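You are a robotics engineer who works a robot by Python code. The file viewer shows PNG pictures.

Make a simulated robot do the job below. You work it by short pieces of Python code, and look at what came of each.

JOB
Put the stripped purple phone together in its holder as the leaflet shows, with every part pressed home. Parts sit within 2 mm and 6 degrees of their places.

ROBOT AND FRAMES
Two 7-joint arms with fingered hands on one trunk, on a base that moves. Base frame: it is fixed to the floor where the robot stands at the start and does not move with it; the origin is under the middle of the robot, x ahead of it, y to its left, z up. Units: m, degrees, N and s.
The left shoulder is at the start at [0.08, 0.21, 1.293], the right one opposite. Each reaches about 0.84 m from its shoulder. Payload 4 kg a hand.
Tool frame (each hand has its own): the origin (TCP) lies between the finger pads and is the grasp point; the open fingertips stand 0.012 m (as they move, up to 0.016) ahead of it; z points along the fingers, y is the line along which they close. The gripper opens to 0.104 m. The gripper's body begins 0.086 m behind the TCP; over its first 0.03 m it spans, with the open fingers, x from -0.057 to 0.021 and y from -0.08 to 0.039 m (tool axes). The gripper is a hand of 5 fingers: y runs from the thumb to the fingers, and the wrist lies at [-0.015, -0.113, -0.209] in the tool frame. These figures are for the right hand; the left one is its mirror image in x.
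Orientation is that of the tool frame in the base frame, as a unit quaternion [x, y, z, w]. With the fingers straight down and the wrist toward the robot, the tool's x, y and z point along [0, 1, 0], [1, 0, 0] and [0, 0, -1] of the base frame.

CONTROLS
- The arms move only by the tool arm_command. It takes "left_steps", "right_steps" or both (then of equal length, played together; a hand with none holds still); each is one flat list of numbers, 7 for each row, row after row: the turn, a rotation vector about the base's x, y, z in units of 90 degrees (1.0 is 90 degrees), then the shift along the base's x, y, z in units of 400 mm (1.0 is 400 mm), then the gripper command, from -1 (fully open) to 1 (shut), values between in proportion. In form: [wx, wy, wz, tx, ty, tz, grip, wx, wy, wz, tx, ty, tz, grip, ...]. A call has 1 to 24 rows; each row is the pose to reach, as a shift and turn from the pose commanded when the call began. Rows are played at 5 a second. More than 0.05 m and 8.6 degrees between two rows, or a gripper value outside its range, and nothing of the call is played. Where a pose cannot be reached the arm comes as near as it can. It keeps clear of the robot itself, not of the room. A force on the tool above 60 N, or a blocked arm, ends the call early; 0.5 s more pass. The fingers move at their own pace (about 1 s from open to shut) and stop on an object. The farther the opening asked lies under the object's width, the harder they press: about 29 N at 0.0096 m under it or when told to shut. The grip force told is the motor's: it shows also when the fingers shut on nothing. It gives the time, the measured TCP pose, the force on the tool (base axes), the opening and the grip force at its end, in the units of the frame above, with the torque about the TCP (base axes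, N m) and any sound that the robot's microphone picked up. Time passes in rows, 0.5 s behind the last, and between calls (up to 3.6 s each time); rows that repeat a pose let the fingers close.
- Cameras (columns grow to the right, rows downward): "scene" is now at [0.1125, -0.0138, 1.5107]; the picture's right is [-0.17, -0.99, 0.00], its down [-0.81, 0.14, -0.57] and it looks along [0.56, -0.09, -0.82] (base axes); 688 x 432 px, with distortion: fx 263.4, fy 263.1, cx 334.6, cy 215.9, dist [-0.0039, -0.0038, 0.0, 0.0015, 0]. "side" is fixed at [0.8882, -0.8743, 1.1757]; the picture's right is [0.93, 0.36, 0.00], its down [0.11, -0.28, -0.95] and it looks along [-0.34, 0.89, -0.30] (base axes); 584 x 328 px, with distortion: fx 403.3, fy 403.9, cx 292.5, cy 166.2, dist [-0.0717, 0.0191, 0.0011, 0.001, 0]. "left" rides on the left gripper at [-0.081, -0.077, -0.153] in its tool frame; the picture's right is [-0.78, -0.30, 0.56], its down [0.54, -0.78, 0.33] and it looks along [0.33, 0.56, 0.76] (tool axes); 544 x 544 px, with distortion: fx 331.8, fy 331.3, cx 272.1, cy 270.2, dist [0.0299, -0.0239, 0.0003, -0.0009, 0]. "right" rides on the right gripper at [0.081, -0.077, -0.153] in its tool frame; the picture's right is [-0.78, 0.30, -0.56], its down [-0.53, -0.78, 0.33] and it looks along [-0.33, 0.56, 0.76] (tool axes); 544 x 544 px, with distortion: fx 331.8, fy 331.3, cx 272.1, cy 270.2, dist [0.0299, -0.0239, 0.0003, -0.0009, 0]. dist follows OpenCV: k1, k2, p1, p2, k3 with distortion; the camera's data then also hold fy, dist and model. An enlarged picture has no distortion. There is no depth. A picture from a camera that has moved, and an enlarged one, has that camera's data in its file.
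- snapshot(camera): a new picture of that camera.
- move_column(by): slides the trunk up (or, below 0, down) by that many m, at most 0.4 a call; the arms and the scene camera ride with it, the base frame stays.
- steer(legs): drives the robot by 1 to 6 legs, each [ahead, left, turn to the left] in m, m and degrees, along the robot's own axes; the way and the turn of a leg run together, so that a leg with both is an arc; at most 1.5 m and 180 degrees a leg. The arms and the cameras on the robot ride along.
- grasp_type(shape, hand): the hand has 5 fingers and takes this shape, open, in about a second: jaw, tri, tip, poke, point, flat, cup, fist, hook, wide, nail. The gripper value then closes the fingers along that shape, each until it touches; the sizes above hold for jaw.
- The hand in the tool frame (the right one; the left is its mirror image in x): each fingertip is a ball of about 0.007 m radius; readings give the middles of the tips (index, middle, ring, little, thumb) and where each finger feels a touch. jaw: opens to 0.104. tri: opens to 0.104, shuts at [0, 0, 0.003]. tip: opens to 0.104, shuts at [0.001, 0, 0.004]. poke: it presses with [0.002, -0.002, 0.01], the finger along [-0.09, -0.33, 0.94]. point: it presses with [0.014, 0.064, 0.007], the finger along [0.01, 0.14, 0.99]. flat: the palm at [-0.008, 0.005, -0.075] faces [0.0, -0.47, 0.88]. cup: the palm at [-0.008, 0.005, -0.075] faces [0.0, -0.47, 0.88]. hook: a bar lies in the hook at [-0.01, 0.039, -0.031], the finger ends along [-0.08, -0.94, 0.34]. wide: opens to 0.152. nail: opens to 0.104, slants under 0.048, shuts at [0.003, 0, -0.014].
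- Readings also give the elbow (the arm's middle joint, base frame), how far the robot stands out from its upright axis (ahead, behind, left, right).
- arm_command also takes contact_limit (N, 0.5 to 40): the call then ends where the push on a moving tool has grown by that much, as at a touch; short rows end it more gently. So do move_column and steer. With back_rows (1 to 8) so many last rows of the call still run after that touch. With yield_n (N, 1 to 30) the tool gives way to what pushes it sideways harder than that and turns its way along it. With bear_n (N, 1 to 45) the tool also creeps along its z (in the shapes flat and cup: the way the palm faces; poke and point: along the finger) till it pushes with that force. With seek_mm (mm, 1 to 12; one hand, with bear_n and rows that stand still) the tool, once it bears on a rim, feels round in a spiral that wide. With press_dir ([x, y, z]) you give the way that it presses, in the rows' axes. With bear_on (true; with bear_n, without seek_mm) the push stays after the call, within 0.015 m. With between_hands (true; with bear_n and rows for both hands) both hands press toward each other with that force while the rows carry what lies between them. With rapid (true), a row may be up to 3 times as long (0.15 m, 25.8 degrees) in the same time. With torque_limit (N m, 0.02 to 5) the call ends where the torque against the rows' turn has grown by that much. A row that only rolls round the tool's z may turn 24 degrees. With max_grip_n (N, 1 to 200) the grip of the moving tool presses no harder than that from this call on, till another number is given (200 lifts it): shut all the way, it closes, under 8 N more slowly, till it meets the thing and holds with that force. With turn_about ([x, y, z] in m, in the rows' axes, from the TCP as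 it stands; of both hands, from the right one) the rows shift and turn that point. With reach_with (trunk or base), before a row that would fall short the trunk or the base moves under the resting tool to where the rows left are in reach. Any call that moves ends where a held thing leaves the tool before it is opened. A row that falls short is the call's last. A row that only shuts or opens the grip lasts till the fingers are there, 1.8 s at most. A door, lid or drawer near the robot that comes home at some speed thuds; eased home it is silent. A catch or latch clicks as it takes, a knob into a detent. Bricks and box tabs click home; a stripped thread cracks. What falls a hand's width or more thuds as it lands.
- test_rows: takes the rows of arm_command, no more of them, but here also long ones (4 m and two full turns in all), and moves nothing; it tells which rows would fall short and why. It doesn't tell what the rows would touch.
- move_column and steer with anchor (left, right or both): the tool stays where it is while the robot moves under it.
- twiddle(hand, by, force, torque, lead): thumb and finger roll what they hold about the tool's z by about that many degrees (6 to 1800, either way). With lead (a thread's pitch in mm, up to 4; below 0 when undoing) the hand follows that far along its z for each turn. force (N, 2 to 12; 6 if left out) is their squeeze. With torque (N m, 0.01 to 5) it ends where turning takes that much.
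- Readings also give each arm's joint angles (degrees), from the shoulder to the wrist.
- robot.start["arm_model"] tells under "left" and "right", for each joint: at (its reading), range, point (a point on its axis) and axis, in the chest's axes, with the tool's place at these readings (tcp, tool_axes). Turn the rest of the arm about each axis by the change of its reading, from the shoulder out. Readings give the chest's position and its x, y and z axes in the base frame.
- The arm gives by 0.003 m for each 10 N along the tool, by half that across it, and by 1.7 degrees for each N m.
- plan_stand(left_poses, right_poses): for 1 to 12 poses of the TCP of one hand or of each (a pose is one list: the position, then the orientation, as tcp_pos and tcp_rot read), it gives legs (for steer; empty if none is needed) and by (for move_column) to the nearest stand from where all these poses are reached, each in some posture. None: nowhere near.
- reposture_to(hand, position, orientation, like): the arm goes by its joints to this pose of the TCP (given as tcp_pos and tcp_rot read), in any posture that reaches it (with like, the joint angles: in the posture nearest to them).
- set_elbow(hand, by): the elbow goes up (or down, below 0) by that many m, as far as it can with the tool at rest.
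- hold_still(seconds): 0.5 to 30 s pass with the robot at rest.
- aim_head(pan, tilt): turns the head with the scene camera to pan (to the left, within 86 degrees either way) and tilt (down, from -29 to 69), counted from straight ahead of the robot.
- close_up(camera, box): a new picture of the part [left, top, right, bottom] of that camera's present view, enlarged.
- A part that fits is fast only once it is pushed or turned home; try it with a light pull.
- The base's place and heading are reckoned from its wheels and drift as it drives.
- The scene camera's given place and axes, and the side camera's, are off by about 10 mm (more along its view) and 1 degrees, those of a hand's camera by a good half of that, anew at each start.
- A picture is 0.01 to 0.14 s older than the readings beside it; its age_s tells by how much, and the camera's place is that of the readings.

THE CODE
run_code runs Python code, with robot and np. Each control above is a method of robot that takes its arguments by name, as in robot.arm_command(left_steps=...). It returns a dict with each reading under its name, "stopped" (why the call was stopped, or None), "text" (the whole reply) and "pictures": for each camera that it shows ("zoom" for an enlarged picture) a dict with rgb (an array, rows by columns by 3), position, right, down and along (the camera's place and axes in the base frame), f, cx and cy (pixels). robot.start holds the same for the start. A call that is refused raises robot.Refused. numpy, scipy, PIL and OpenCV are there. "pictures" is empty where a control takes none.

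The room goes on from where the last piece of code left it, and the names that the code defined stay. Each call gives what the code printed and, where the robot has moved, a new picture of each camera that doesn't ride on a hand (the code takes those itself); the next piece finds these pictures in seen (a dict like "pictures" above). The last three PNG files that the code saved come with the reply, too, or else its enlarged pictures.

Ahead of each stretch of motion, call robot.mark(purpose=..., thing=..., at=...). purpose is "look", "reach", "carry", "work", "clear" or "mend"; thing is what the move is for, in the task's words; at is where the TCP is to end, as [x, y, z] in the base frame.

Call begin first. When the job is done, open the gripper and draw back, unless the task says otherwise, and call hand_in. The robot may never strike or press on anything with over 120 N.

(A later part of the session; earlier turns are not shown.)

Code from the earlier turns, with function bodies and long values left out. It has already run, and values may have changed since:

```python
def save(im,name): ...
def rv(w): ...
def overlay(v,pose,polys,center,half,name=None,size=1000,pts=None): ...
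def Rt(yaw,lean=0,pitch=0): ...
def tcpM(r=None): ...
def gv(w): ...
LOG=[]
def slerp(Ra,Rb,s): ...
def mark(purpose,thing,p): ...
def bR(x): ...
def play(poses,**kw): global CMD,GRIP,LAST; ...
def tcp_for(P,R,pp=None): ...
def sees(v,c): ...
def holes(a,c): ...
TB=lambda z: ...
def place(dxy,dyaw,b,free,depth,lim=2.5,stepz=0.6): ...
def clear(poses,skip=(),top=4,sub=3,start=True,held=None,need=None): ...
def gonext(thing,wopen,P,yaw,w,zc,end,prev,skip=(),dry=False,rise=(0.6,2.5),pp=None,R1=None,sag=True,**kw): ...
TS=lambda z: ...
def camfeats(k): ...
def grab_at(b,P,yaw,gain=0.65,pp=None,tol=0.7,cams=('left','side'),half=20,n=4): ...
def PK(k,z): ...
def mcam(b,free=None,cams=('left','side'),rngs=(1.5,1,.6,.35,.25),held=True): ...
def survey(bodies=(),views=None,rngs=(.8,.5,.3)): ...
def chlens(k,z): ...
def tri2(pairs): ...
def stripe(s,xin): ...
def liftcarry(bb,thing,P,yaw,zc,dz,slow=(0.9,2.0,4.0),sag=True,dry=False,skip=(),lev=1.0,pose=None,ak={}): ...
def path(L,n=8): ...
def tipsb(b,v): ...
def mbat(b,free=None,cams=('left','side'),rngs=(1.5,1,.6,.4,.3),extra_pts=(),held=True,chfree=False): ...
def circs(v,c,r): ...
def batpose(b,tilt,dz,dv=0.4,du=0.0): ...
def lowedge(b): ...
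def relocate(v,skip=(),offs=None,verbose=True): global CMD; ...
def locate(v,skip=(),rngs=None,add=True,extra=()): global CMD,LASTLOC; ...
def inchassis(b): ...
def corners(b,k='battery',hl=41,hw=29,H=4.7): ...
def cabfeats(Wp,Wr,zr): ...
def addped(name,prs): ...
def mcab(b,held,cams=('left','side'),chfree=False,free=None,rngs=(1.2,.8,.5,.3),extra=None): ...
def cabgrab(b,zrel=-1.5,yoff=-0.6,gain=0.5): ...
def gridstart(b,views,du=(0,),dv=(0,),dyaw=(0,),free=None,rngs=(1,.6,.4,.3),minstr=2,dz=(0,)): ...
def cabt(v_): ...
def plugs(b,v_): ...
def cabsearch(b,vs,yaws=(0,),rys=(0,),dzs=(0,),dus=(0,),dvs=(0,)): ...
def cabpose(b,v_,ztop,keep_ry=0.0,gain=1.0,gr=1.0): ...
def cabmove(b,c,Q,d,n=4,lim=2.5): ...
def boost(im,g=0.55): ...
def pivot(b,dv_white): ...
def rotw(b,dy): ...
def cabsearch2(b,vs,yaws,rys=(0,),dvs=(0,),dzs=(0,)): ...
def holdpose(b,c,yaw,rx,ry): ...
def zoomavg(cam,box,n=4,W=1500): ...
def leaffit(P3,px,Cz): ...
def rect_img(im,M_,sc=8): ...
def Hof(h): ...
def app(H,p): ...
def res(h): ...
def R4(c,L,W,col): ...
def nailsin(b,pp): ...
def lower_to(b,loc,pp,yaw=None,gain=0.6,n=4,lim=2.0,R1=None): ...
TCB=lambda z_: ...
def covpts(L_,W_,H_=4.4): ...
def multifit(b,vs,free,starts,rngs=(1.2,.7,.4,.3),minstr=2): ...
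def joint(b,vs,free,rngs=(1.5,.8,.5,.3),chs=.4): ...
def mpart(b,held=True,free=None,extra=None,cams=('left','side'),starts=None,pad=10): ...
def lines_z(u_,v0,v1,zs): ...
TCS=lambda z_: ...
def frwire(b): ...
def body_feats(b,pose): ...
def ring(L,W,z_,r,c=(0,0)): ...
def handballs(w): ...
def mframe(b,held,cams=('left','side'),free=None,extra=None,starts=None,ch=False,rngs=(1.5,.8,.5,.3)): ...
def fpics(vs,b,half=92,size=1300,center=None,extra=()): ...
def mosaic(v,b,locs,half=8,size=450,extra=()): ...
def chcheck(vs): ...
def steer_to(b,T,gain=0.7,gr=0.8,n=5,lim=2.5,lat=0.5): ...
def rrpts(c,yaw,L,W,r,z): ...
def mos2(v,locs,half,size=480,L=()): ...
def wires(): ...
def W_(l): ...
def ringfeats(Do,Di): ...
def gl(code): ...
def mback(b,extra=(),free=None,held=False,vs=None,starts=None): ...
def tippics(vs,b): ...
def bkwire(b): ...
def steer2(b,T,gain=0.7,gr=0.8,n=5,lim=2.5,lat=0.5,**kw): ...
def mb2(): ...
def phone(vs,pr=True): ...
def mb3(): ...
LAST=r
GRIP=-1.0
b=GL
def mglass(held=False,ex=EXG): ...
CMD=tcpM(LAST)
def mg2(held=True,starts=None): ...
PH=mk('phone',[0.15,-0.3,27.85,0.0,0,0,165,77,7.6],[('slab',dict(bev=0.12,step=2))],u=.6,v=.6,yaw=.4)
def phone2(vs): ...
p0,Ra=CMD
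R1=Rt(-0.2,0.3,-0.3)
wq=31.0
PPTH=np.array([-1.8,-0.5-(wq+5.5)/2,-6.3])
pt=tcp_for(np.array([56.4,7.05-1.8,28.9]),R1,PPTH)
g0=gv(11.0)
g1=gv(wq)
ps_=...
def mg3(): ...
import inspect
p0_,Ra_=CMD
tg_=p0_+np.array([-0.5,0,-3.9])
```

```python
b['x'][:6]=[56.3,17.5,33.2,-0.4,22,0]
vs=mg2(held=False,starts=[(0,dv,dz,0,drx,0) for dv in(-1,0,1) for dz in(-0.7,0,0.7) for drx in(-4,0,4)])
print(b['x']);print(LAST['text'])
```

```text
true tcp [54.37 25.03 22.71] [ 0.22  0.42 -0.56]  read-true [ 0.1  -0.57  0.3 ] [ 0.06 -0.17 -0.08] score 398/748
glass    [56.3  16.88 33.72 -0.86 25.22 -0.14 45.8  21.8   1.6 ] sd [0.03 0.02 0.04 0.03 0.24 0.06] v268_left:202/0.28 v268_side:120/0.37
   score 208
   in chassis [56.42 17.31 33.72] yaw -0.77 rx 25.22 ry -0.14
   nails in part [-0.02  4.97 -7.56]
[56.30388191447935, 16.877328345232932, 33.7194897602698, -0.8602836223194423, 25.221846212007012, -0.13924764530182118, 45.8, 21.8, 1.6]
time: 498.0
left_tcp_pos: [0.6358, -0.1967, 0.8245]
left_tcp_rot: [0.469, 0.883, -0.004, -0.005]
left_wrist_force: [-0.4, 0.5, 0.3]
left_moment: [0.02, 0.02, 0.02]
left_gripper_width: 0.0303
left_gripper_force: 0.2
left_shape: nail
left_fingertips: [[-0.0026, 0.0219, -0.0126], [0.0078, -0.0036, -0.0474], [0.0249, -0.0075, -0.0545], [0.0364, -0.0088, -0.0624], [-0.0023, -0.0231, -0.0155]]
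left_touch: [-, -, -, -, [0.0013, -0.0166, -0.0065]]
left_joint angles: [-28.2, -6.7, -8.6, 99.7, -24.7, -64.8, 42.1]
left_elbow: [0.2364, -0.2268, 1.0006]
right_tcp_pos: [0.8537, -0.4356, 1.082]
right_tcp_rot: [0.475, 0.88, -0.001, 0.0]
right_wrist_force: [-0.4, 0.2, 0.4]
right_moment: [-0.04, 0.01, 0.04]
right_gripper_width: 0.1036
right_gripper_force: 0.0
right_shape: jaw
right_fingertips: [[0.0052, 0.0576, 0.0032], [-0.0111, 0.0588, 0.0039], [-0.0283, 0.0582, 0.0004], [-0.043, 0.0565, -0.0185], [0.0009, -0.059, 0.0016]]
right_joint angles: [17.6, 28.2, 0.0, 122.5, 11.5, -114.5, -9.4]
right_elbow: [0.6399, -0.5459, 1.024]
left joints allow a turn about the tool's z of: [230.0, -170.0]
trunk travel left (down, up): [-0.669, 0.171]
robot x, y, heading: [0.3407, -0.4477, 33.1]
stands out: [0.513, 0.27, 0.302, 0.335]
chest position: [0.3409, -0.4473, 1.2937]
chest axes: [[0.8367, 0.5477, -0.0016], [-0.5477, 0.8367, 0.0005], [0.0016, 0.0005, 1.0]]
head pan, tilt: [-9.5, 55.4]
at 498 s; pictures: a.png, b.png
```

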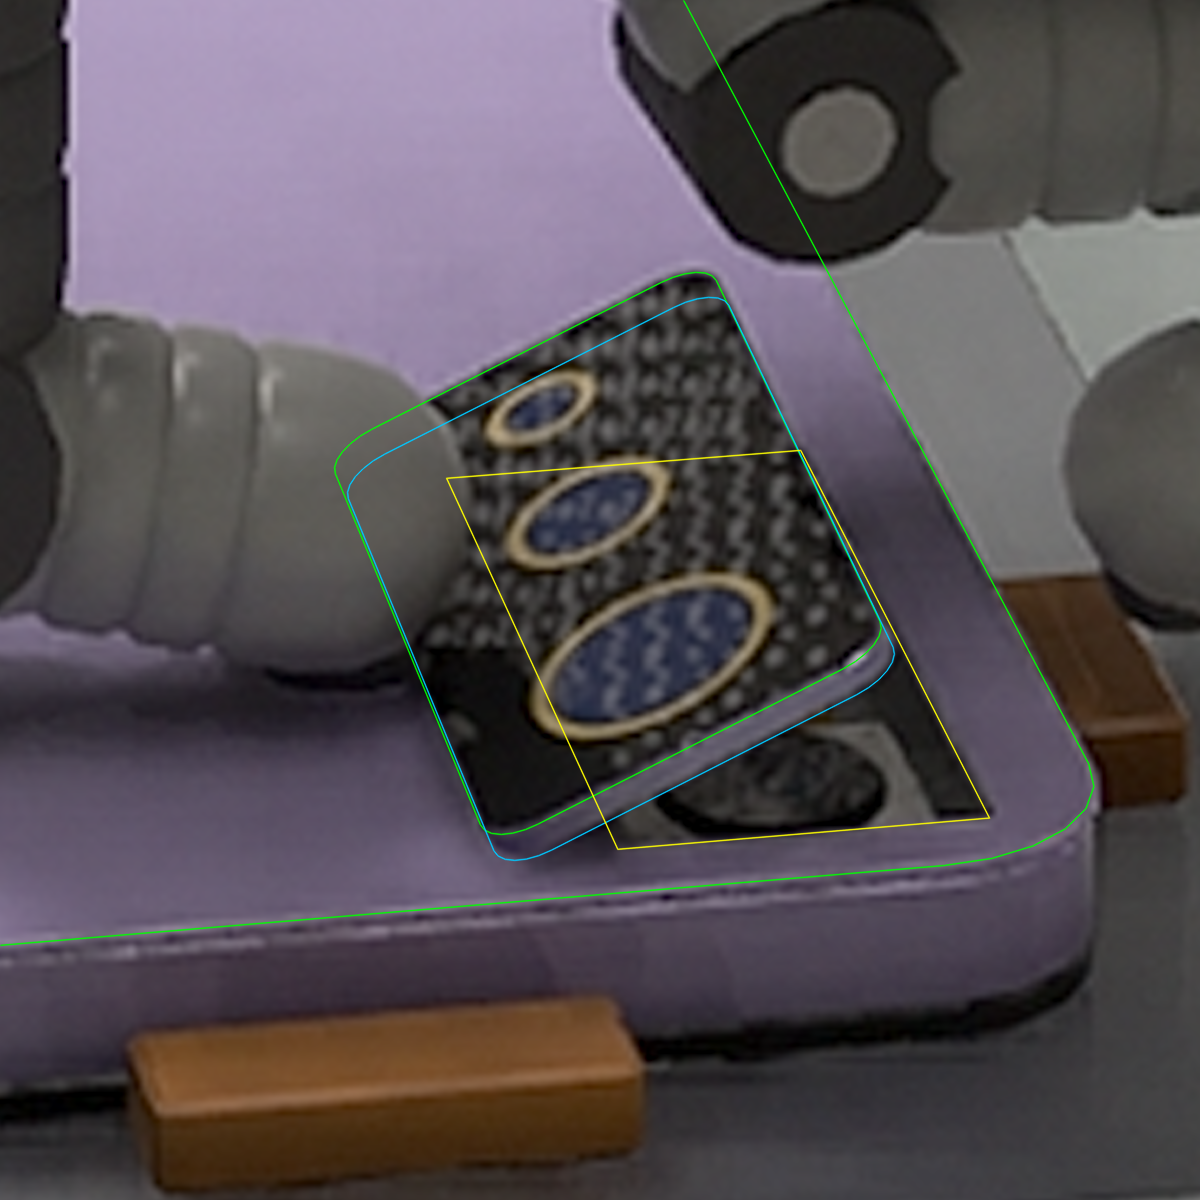

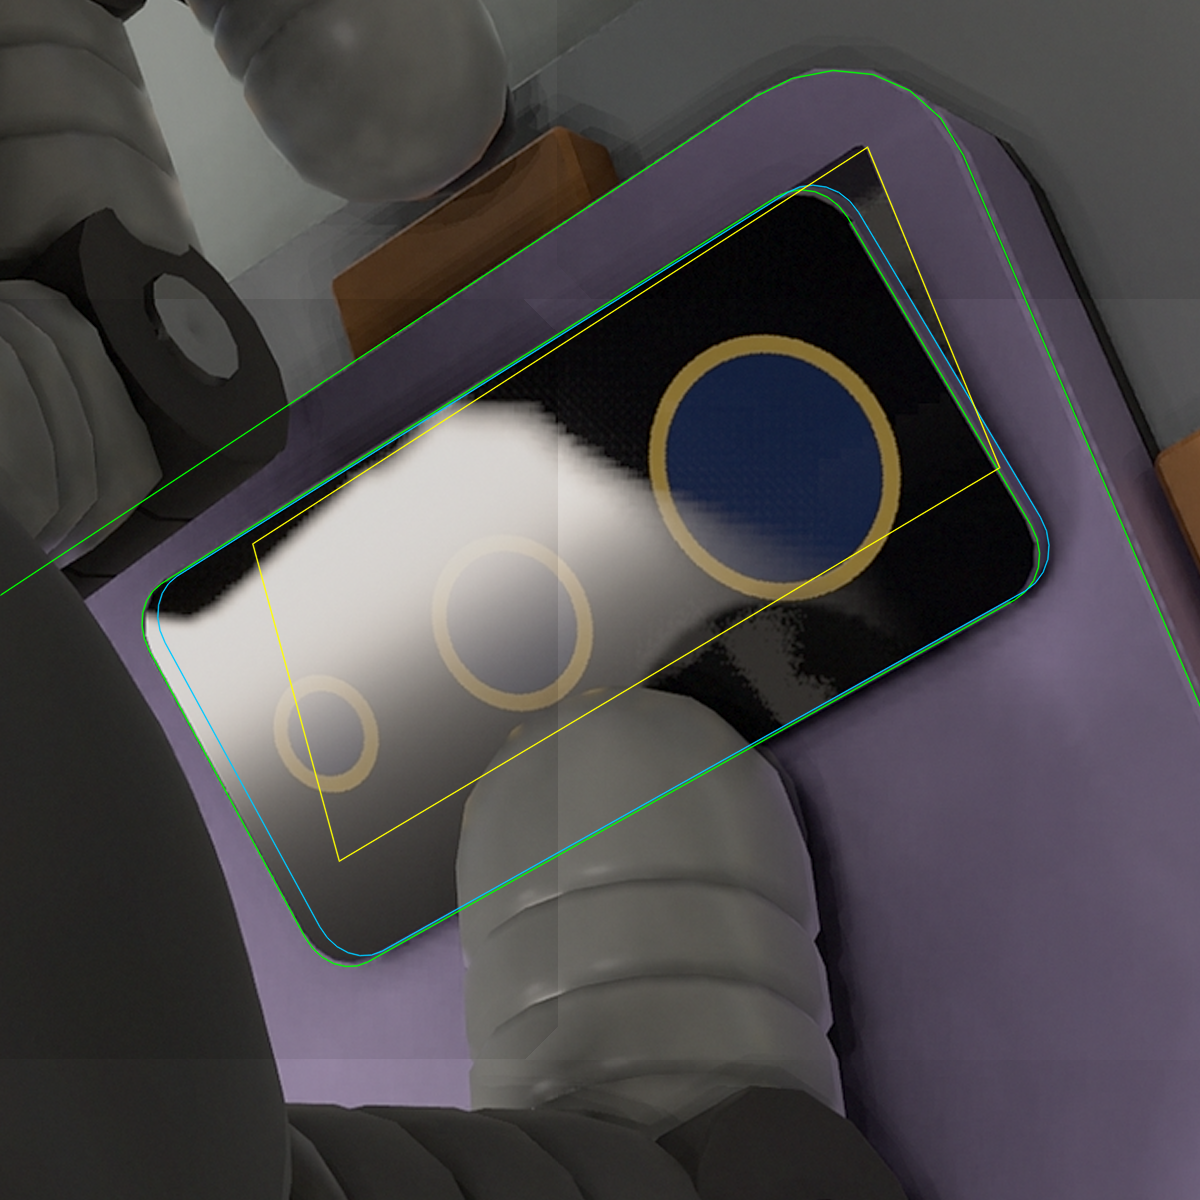

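```python
p0_,Ra_=CMD
tg_=p0_+np.array([0.1,3.3,0])
mark('mend','camera glass',tg_+[0,1.2,0])
r=play([(p0_+(tg_-p0_)*s_,Ra_,GRIP) for s_ in (0.3,0.65,1.0)],contact_limit=3)
b['x'][:6]=[56.3,20.2,33.4,-0.6,22,0]
vs=mg2(held=False,starts=[(0,dv,dz,0,drx,0) for dv in(-3,-1.5,0,1.5) for dz,drx in((0.3,3),(-1,-6),(-2,-14),(-2.8,-22),(-3.3,-26))])
```

```text
t=499.1 stop: None | tcp [53.87 26.07 22.9 ] ang [ 0.28  0.25 -0.63] F [ 1.1 -0.4  1.5] w 30.1 gf 0.1 idx [ -2.6  21.9 -12.6] th [ -1.5 -22.3 -14.9]
   > left_touch: [-, -, -, -, [0.0017, -0.0171, -0.007]]
   > left joints allow a turn about the tool's z of: [230.0, -170.0]
    err [-0.6  -2.26  0.2 ] [-0.08 -0.17  0.06]
   true tcp [54.63 26.71 23.48] [ 0.26  0.4  -0.57]  read-true [-0.76 -0.64 -0.58] [ 0.02 -0.14 -0.06] score 389/746
glass    [56.2  20.22 30.38 -1.25 -0.29 -0.15 45.8  21.8   1.6 ] sd [0.03 0.02 0.05 0.03 0.11 0.05] v269_left:229/0.17 v269_side:121/0.44
   score 246
   in chassis [56.31 20.65 30.38] yaw -1.16 rx -0.29 ry -0.15
   nails in part [ 0.34  6.07 -0.58]
at 499 s; pictures: scene, side, a.png, b.png
```

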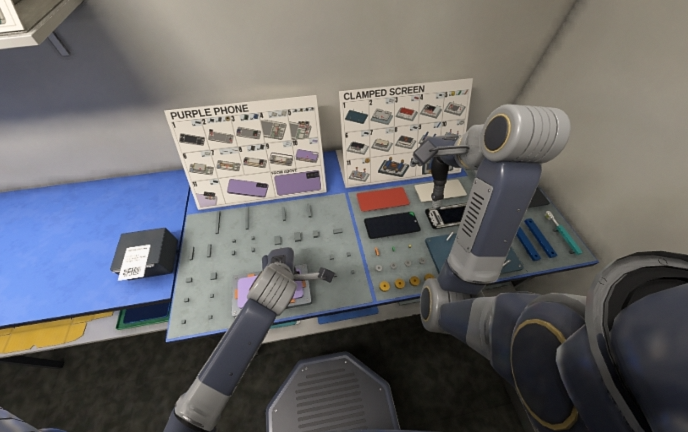

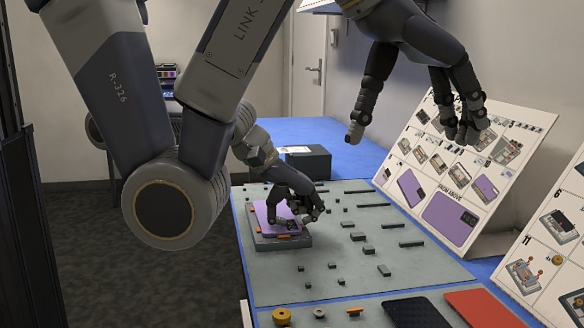

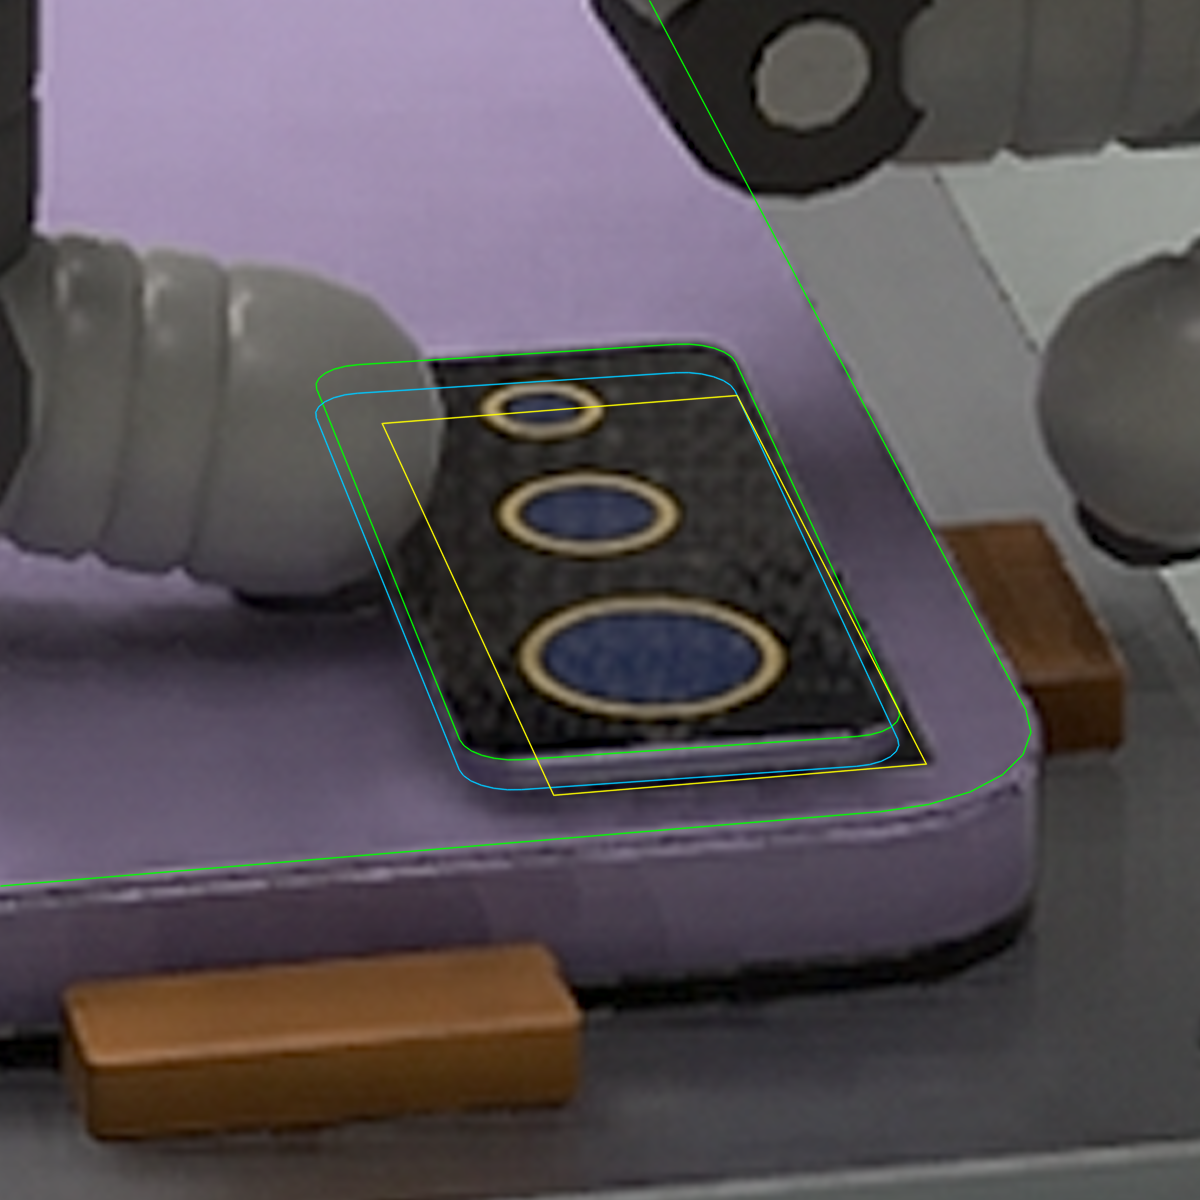

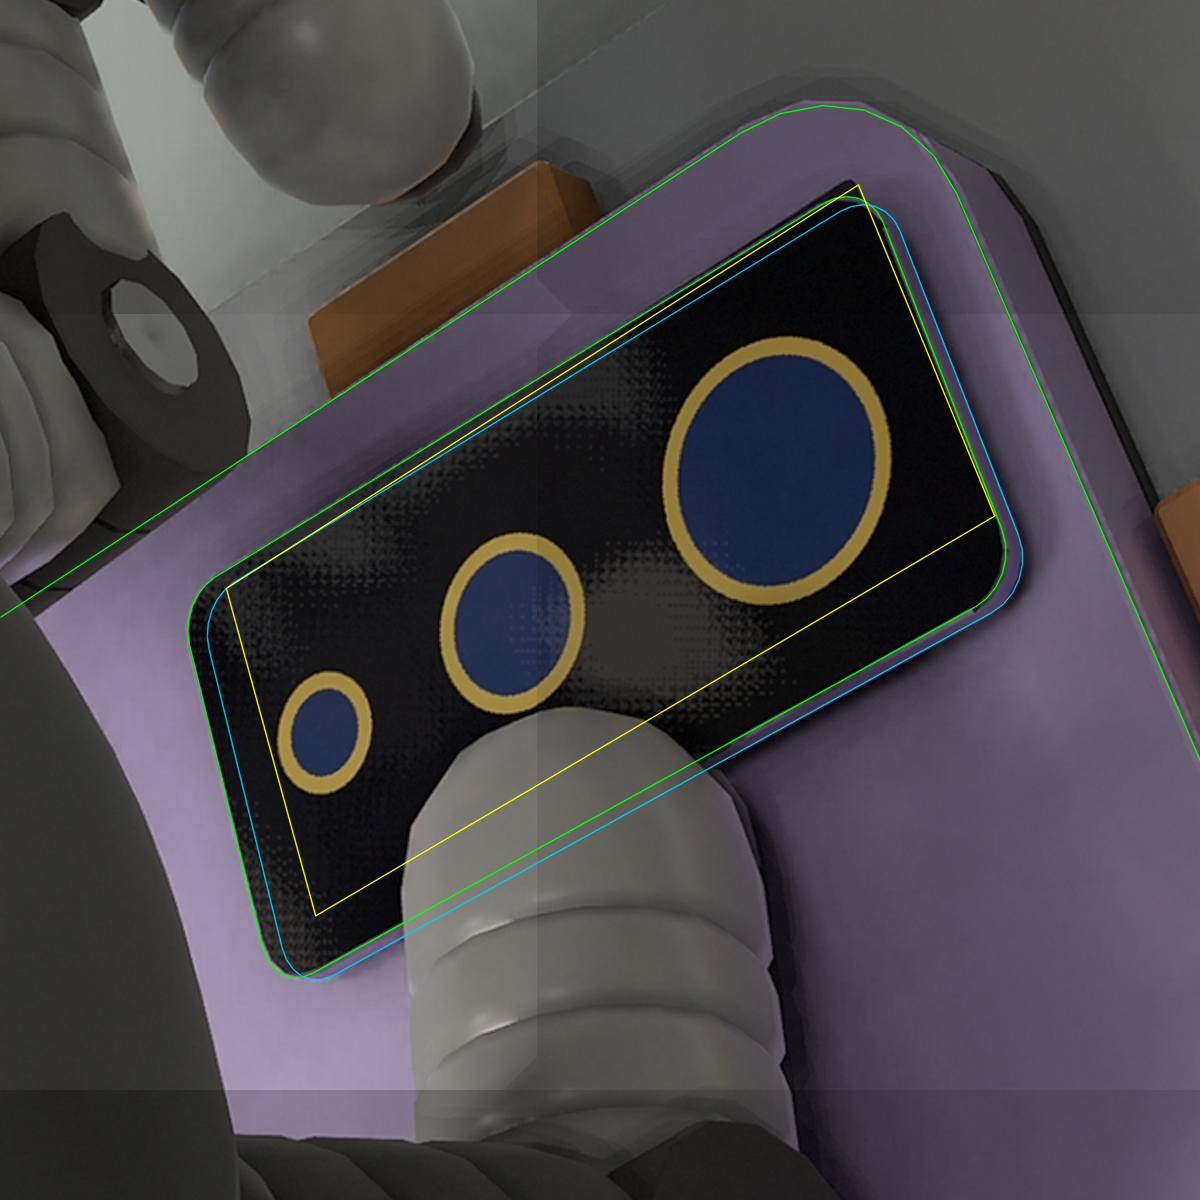

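```python
p0_,Ra_=CMD
tg_=p0_+np.array([0.1,2.3,0])
mark('mend','camera glass',tg_)
r=play([(p0_+(tg_-p0_)*s_,Ra_,GRIP) for s_ in (0.5,1.0)],contact_limit=3)
b['x'][:6]=[56.3,22.0,30.3,-0.8,0,0]
vs=mg2(held=False,starts=[(0,dv,dz,0,drx,0) for dv in(-1.8,-0.9,0,0.9) for dz,drx in((0,0),(-0.4,-3),(0.4,3),(1.2,9))])
GT,vd2=phone2(vs);inchassis(b)
```

```text
t=499.9 stop: None | tcp [53.78 27.2  23.3 ] ang [ 0.03  0.31 -0.53] F [ 0.1 -1.4 -0.4] w 31.0 gf 0.0 idx [ -2.6  21.9 -12.6] th [ -2.8 -23.9 -15.1]
   > left joints allow a turn about the tool's z of: [230.0, -160.0]
    err [-0.95 -1.8  -0.18] [ 0.04 -0.09 -0.24]
   true tcp [54.38 29.07 22.83] [ 0.24  0.43 -0.64]  read-true [-0.6  -1.87  0.48] [-0.21 -0.13  0.11] score 411/762
glass    [56.26 23.4  30.68 12.51 -0.66 -0.14 45.8  21.8   1.6 ] sd [0.03 0.02 0.05 0.04 0.09 0.06] v270_left:243/0.16 v270_side:110/0.33
   score 262
   in chassis [56.37 23.84 30.68] yaw 12.59 rx -0.66 ry -0.14
   nails in part [ 1.3   5.1  -1.51]
phone    [ -0.1   -0.11  27.85   0.05   0.     0.   165.    77.     7.6 ] sd [0.01 0.01 0.01] v270_left:99/0.32 v271_side:119/0.40
   glass place [56.38 22.97 29.45]
   in chassis [56.39 23.46 30.68] yaw 12.46 rx -0.66 ry -0.14
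at 500 s; pictures: scene, side, a.png, b.png
```

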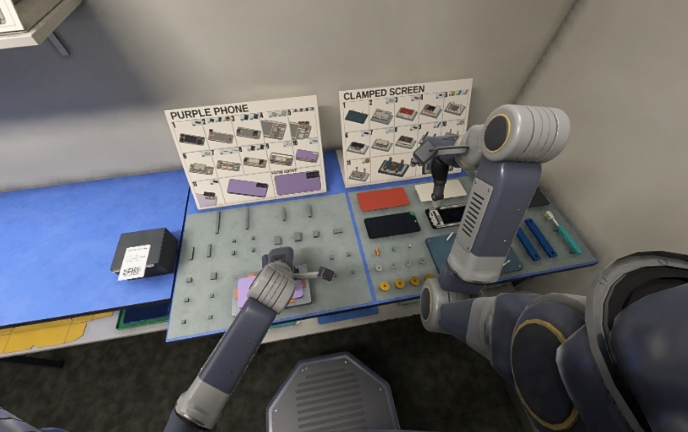

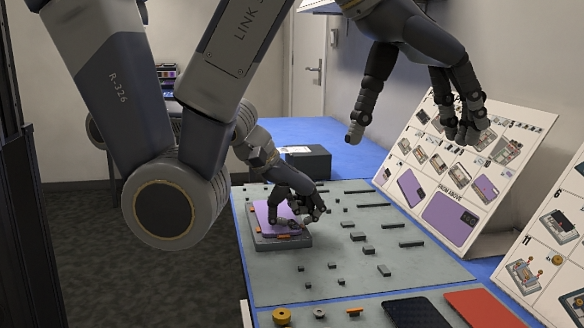

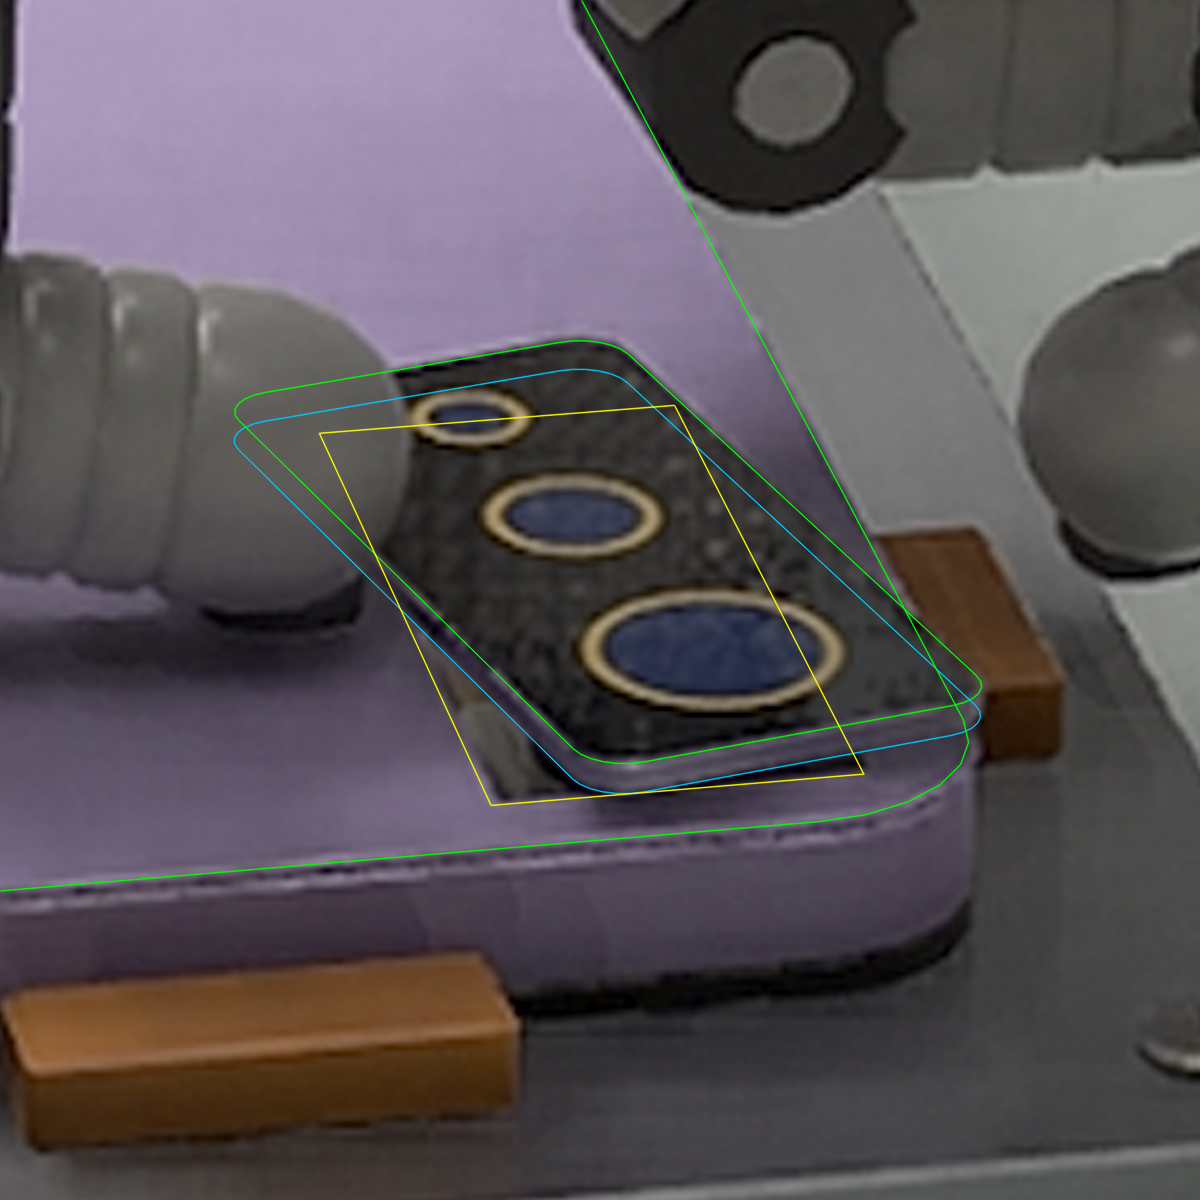

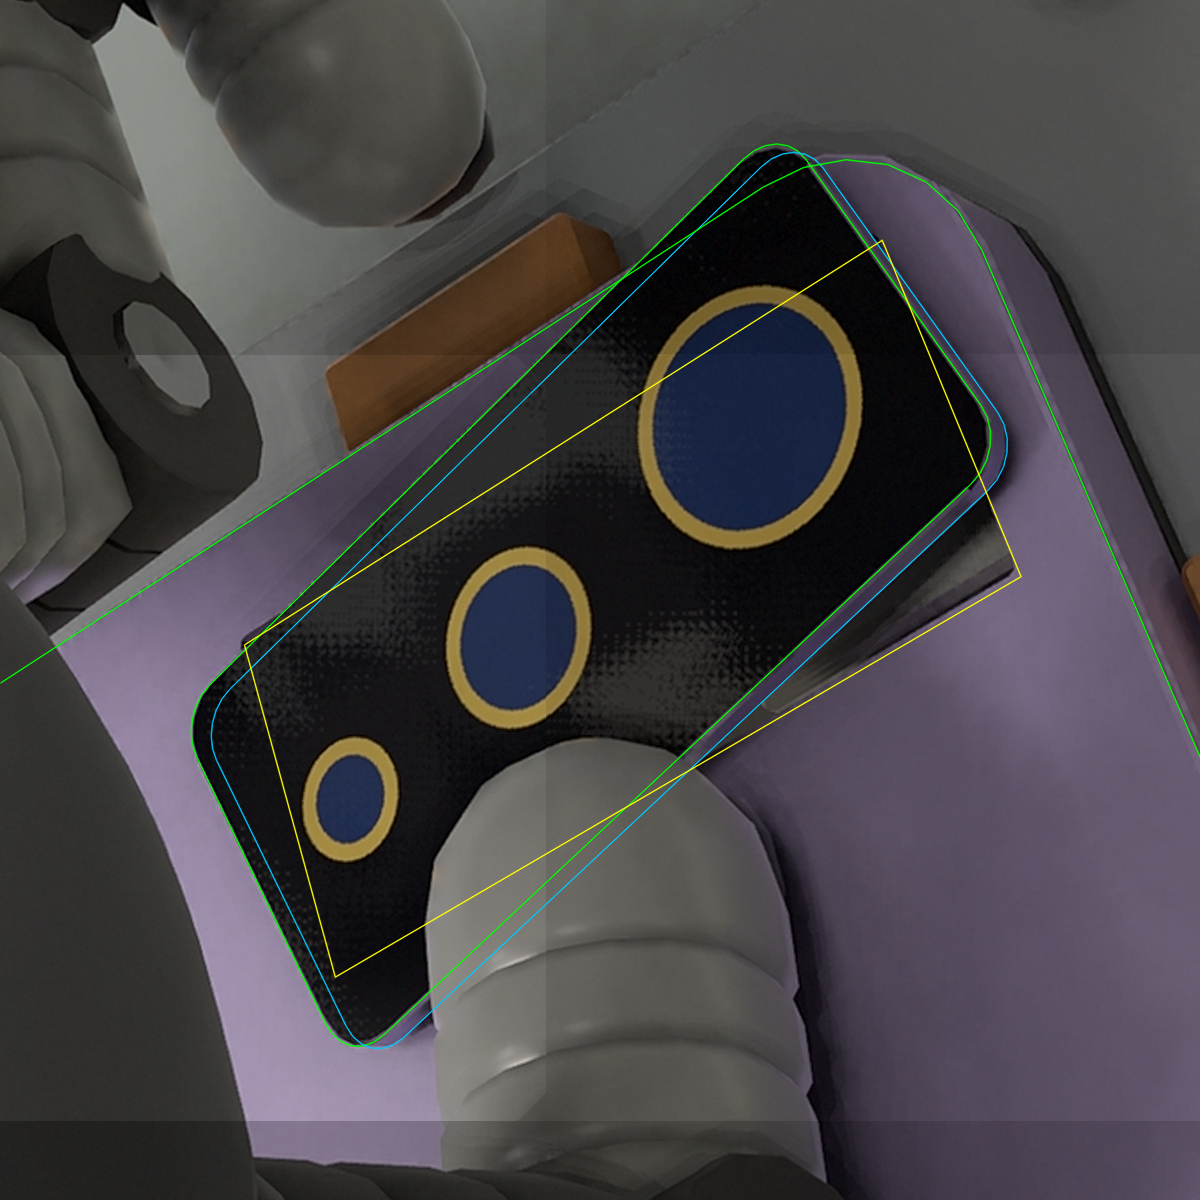

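```python
for ps_,rr_,kw_ in LOG[-14:]:
    p_,R_=tcpM(rr_)
    print(rr_['time'],rr_['stopped'],np.round(p_,2),'cmd',np.round(ps_[0],2),'w',rr_['left_gripper_width'],'ask',round((1-ps_[2])*52,1),'gf',rr_['left_gripper_force'],'F',rr_['left_wrist_force'],kw_)
    print('      tips',rr_['left_fingertips'][0],rr_['left_fingertips'][4],'touch',rr_.get('left_touch'))
print({k:(np.round(v_,2) if isinstance(v_,np.ndarray) else v_) for k,v_ in b.items() if k in('hold','x','wgrip','name')})
```

```text
470.6 None [-7.5  -0.76 29.05] cmd [-6.55  0.02 29.94] w 0.081 ask 85.0 gf 0.0 F [0.0, -0.7, 0.0] {}
      tips [-0.0006, 0.0496, 0.0026] [-0.0004, -0.0498, 0.0031] touch None
473.0 None [-1.85  0.5  44.45] cmd [-0.7  1.  43.5] w 0.0582 ask 58.0 gf 0.0 F [0.1, 1.1, 0.3] {}
      tips [-0.0006, 0.0358, 0.0042] [0.0001, -0.0362, 0.0029] touch None
475.6 stopped in row 10 (left hand): the force on the tool changed by as much as was asked; the commanded pose now lies on the row's line, as far along as the tool got [ 0.49  0.03 39.15] cmd [-1.24  0.19 26.52] w 0.0604 ask 58.0 gf 0.1 F [-0.9, -1.1, 4.2] {'contact_limit': 17}
      tips [-0.0006, 0.0358, 0.0042] [0.0003, -0.0361, 0.0039] touch [[-0.0002, 0.0361, 0.0094], None, None, None, [0.0007, -0.0365, 0.0099]]
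476.7 None [ 3.56  1.93 48.85] cmd [ 2.78  2.88 49.35] w 0.0572 ask 58.0 gf 0.1 F [-0.6, -0.6, -0.4] {}
      tips [0.0, 0.0357, 0.004] [-0.0004, -0.0364, 0.0028] touch None
487.0 None [201.84 147.88  10.18] cmd [204.03 150.45  10.06] w 0.0213 ask 22.0 gf 0.0 F [0.3, 0.3, -0.2] {}
      tips [-0.0032, 0.0182, -0.013] [-0.0017, -0.0189, -0.0137] touch None
488.4 None [204.54 150.3    0.49] cmd [203.46 150.24   1.26] w 0.0213 ask 22.0 gf 0.1 F [-0.1, -0.2, -0.5] {'contact_limit': 2.0}
      tips [-0.0032, 0.0182, -0.013] [-0.0017, -0.0189, -0.0137] touch None
489.7 None [205.06 150.19   0.69] cmd [204.37 150.74   1.23] w 0.0155 ask 0.0 gf 5.0 F [0.0, 0.4, -0.5] {'max_grip_n': 5}
      tips [-0.0025, 0.0146, -0.0131] [-0.0025, -0.0169, -0.0149] touch [[-0.0016, 0.0097, -0.0093], None, None, None, [-0.0052, -0.0123, -0.0088]]
493.3 None [53.69 21.13 26.2 ] cmd [54.51 23.85 28.48] w 0.0148 ask 0.0 gf 4.9 F [0.8, 1.2, -0.3] {}
      tips [-0.0025, 0.0146, -0.0131] [-0.0025, -0.0169, -0.0149] touch [[-0.0006, 0.0103, -0.0095], None, None, None, [-0.0044, -0.0113, -0.0081]]
494.5 None [51.59 24.1  22.9 ] cmd [53.74 22.94 23.91] w 0.0147 ask 0.0 gf 4.8 F [-0.5, -0.4, 0.0] {'contact_limit': 2.0}
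      tips [-0.0028, 0.0135, -0.0142] [-0.0025, -0.0169, -0.0149] touch [[-0.0012, 0.0099, -0.0096], None, None, None, [-0.005, -0.0119, -0.0078]]
495.4 stopped in row 2 (left hand): the force on the tool changed by as much as was asked; the commanded pose now lies on the row's line, as far along as the tool got [53.45 24.18 24.1 ] cmd [53.83 23.89 21.44] w 0.0112 ask 0.0 gf 4.6 F [0.3, 0.2, 0.0] {'contact_limit': 2.0}
      tips [-0.0037, 0.0093, -0.0148] [-0.0026, -0.0113, -0.0156] touch None
497.0 None [54.33 24.79 26.3 ] cmd [54.63 23.97 26.26] w 0.03 ask 31.0 gf 0.1 F [-0.1, 0.5, 0.1] {}
      tips [-0.0026, 0.0219, -0.0126] [-0.0023, -0.0231, -0.0155] touch None
498.0 None [54.47 24.46 23.  ] cmd [54.66 24.04 22.44] w 0.0303 ask 31.0 gf 0.2 F [-0.4, 0.5, 0.3] {'contact_limit': 2}
      tips [-0.0026, 0.0219, -0.0126] [-0.0023, -0.0231, -0.0155] touch [None, None, None, None, [0.0013, -0.0166, -0.0065]]
499.1 None [53.87 26.07 22.9 ] cmd [54.47 28.33 22.71] w 0.0301 ask 31.0 gf 0.1 F [0.3, -1.1, 1.5] {'contact_limit': 3}
      tips [-0.0026, 0.0219, -0.0126] [-0.0015, -0.0223, -0.0149] touch [None, None, None, None, [0.0017, -0.0171, -0.007]]
499.9 None [53.78 27.2  23.3 ] cmd [54.73 29.01 23.48] w 0.031 ask 31.0 gf 0.0 F [-1.1, -0.8, -0.4] {'contact_limit': 3}
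      tips [-0.0026, 0.0219, -0.0126] [-0.0028, -0.0239, -0.0151] touch None
{'name': 'glass', 'x': [56.26190752423127, 23.40435961758899, 30.682218965273254, 12.507629614315894, -0.6616528154198913, -0.14127361362615815, 45.8, 21.8, 1.6], 'wgrip': 16}
at 500 s; pictures: none, as the robot has not moved
```

```python
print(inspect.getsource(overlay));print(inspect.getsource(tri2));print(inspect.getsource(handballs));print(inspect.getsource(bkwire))
vl,vd=vs
print(vl.keys());
def toolwire(y0,y1,z,x0=-6.5,x1=2.5):
    return CMD[0]+np.array([[x0,y0,z],[x1,y0,z],[x1,y1,z],[x0,y1,z],[x0,y0,z]])@CMD[1].T
print(type(frwire(b)),type(frwire(b)[0]),frwire(b)[0][1:] if isinstance(frwire(b)[0],tuple) else '')
```

```text
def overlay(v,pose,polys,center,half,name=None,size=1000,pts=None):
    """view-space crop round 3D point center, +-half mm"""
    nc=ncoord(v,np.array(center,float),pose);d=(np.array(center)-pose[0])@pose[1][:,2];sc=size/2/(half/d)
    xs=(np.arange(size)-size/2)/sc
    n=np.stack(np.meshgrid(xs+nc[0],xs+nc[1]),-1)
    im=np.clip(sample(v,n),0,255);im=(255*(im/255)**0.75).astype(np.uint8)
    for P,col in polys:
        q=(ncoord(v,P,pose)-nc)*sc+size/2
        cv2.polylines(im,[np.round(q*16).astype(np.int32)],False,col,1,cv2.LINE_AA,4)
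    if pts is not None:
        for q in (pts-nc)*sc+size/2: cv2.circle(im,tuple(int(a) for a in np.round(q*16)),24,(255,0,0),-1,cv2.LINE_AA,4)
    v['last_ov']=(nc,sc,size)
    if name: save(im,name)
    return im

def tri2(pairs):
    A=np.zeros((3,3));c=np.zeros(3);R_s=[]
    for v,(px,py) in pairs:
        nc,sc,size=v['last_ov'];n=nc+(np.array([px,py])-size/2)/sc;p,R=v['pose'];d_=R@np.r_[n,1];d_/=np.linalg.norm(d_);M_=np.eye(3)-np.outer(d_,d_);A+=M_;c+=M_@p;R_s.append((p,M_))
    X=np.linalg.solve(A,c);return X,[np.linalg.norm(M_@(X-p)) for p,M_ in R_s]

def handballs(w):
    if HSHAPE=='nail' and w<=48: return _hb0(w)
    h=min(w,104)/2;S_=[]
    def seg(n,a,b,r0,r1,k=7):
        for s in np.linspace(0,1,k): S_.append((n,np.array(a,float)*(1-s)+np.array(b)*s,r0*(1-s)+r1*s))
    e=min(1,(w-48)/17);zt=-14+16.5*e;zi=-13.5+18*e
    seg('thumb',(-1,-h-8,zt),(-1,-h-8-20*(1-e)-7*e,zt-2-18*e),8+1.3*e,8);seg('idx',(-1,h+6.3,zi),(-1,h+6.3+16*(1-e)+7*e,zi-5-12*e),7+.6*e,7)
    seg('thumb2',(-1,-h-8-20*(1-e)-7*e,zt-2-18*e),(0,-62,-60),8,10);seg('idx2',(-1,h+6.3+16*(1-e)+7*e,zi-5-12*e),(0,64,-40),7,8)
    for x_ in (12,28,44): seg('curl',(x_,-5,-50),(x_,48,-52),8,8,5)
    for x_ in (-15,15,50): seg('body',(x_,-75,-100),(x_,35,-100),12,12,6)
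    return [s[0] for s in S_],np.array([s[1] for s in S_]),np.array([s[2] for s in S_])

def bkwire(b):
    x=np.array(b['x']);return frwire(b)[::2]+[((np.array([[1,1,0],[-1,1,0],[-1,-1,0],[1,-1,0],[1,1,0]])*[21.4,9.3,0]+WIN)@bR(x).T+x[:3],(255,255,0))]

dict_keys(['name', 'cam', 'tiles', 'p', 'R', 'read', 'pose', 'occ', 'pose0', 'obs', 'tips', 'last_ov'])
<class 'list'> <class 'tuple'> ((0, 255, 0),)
at 500 s; pictures: none, as the robot has not moved
```

```python
ims=[]
for v_ in (vd,vl):
    row=[]
    for y0,y1 in((-18,-26),(18,26)):
        c_=CMD[0]+CMD[1]@np.array([-2,y0,-8.])
        row.append(overlay(v_,v_['pose'],[(toolwire(y0,y1,-6.3),(0,255,0)),(toolwire(y0,y1,-8.3),(255,255,0))],c_,11,None,750))
    ims.append(np.hstack(row))
save(np.vstack(ims),'a.png')
```

```text
at 500 s; pictures: a.png
```

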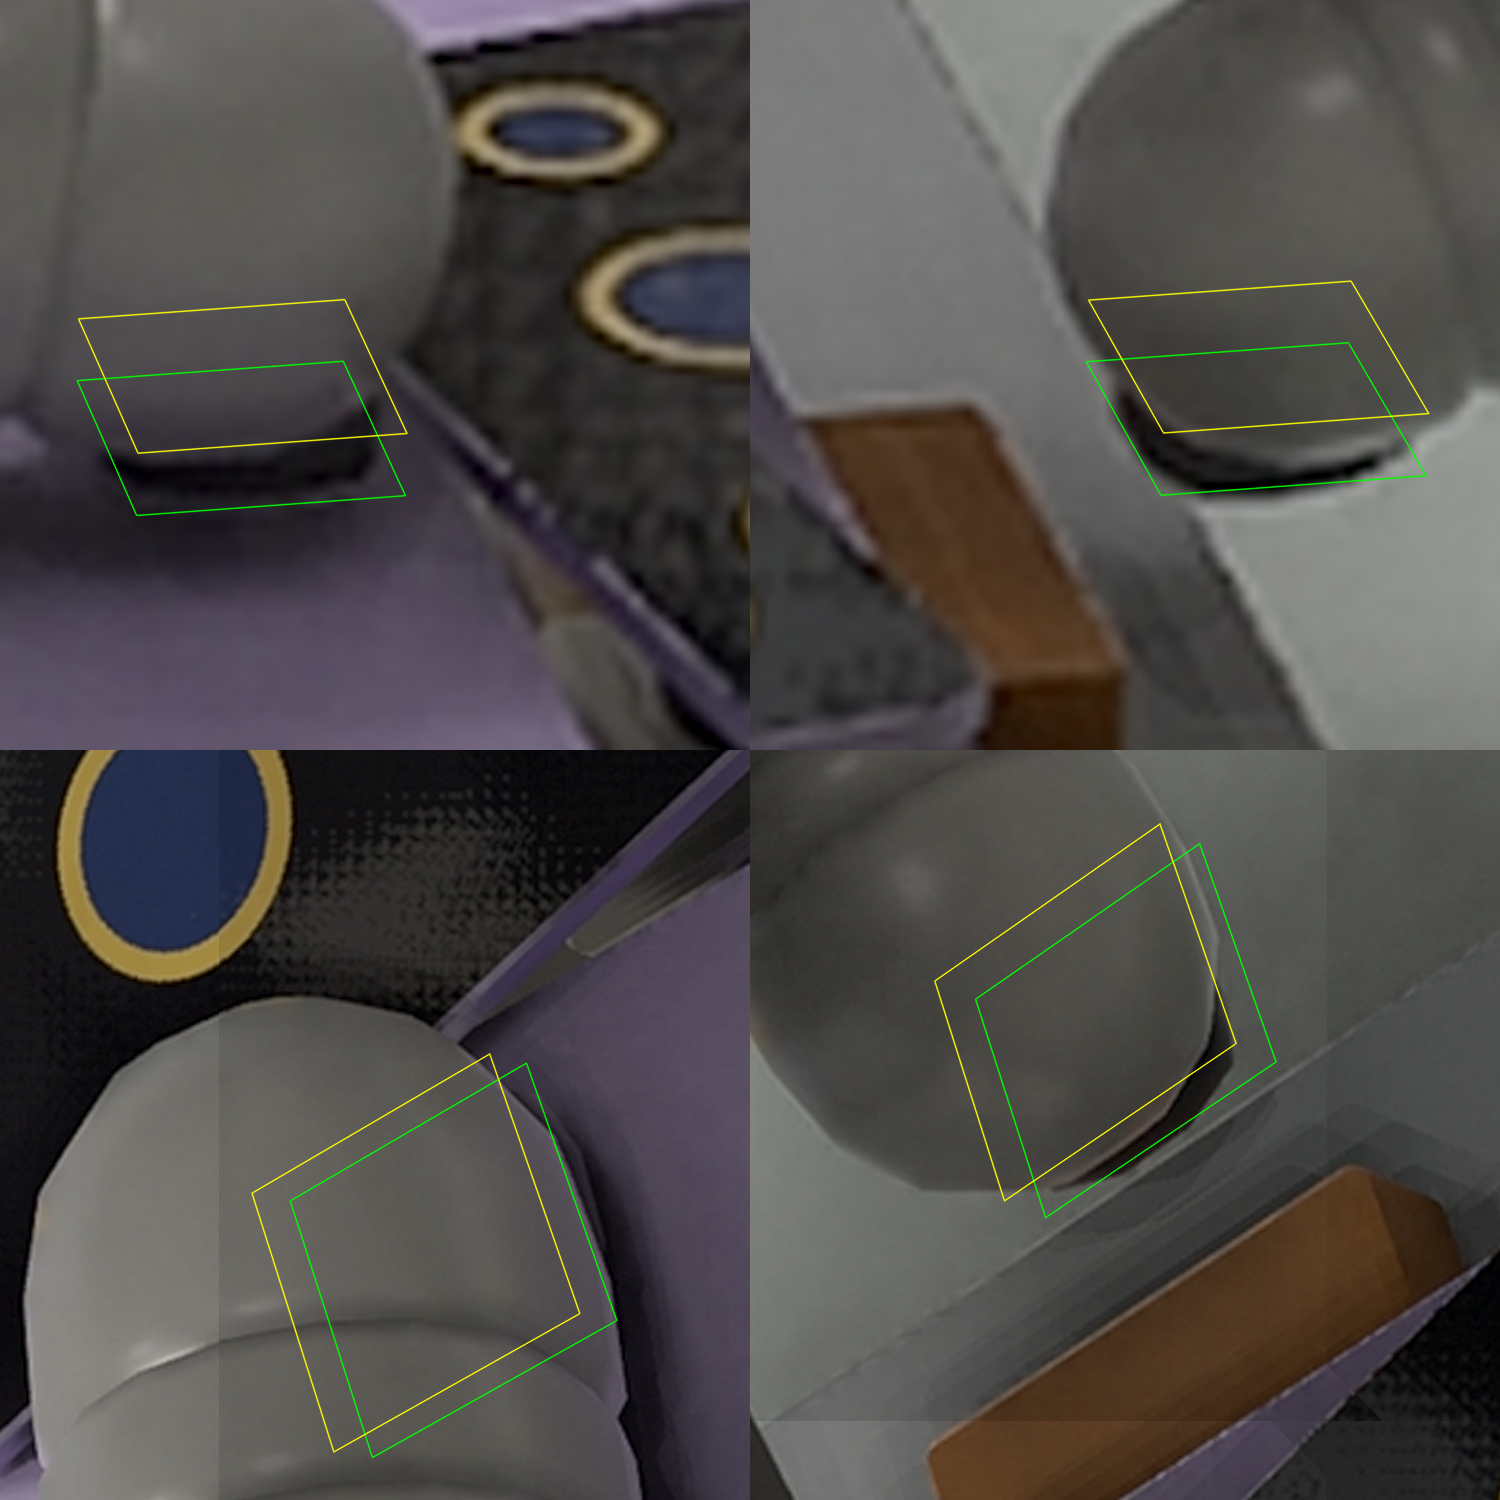

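```python
PPIX=np.array([-2.4,17.7,-6.2]);PPT2=np.array([-2.0,-17.6,-6.6])
p0_,Ra_=CMD
tg_=np.array([65.3,22.4,23.1])
mark('mend','camera glass',tg_+[1.5,-5.4,0])
r=play([(p0_+(tg_-p0_)*np.array([s_,t_,s_]),Ra_,GRIP) for s_,t_ in ((0.2,0.3),(0.65,0.72),(1.0,1.0))],contact_limit=2.5)
def mg4():
    vs=mg2(held=False,starts=[(0,0,0,0,0,0)]+[(du,dv,0,dy,0,0) for du,dv in((0,0),(-1,0),(1,0),(0,-1),(0,1)) for dy in(-2.5,2.5)]+[(0,0,-.6,0,dr,0) for dr in(-4,4)])
    x=np.array(b['x']);Rg=bR(x)
    for n_,pp_ in(('index',PPIX),('thumb',PPT2)):
        q=CMD[0]+CMD[1]@pp_;print('  ',n_,'nail',np.round(q,2),'in glass',np.round((q-x[:3])@Rg,2))
    for n_,pp_ in(('A',[18,10.9,0]),('B',[-18,-10.9,0])):
        print('  ',n_,np.round(x[:3]+Rg@pp_,2),'to go',np.round((GT+rv([0,0,PH['x'][3]])@pp_-x[:3]-Rg@pp_)[:2],2))
    return vs
vs=mg4()
```

```text
t=500.9 stop: None | tcp [65.87 21.53 21.61] ang [ 0.03  0.31 -0.53] F [-0.3 -0.1  0.2] w 30.3 gf 0.1 idx [ -2.6  21.9 -12.6] th [ -2.1 -23.  -14.2]
   > left joints allow a turn about the tool's z of: [230.0, -160.0]
    err [ 0.57 -0.87 -1.49] [ 0.11 -0.13 -0.21]
   true tcp [66.66 22.11 22.43] [ 0.18  0.42 -0.51]  read-true [-0.79 -0.58 -0.82] [-0.15 -0.12 -0.03] score 389/737
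glass    [56.31 23.46 30.71 11.8  -0.85 -0.14 45.8  21.8   1.6 ] sd [0.04 0.03 0.05 0.06 0.11 0.08] v272_left:180/0.23 v272_side:123/0.37
   score 200
   in chassis [56.43 23.52 30.71] yaw 11.75 rx -0.85 ry -0.14
   nails in part [11.77 -4.25 -2.08]
   index nail [69.05 39.87 28.46] in glass [15.82 13.5  -2.09]
   thumb nail [68.76  4.58 29.17] in glass [  8.33 -21.    -1.87]
   A [71.7  37.81 30.59] to go [ 2.67 -3.92]
   B [40.92  9.11 30.83] to go [-2.53  2.95]
at 501 s; pictures: scene, side, a.png, b.png
```

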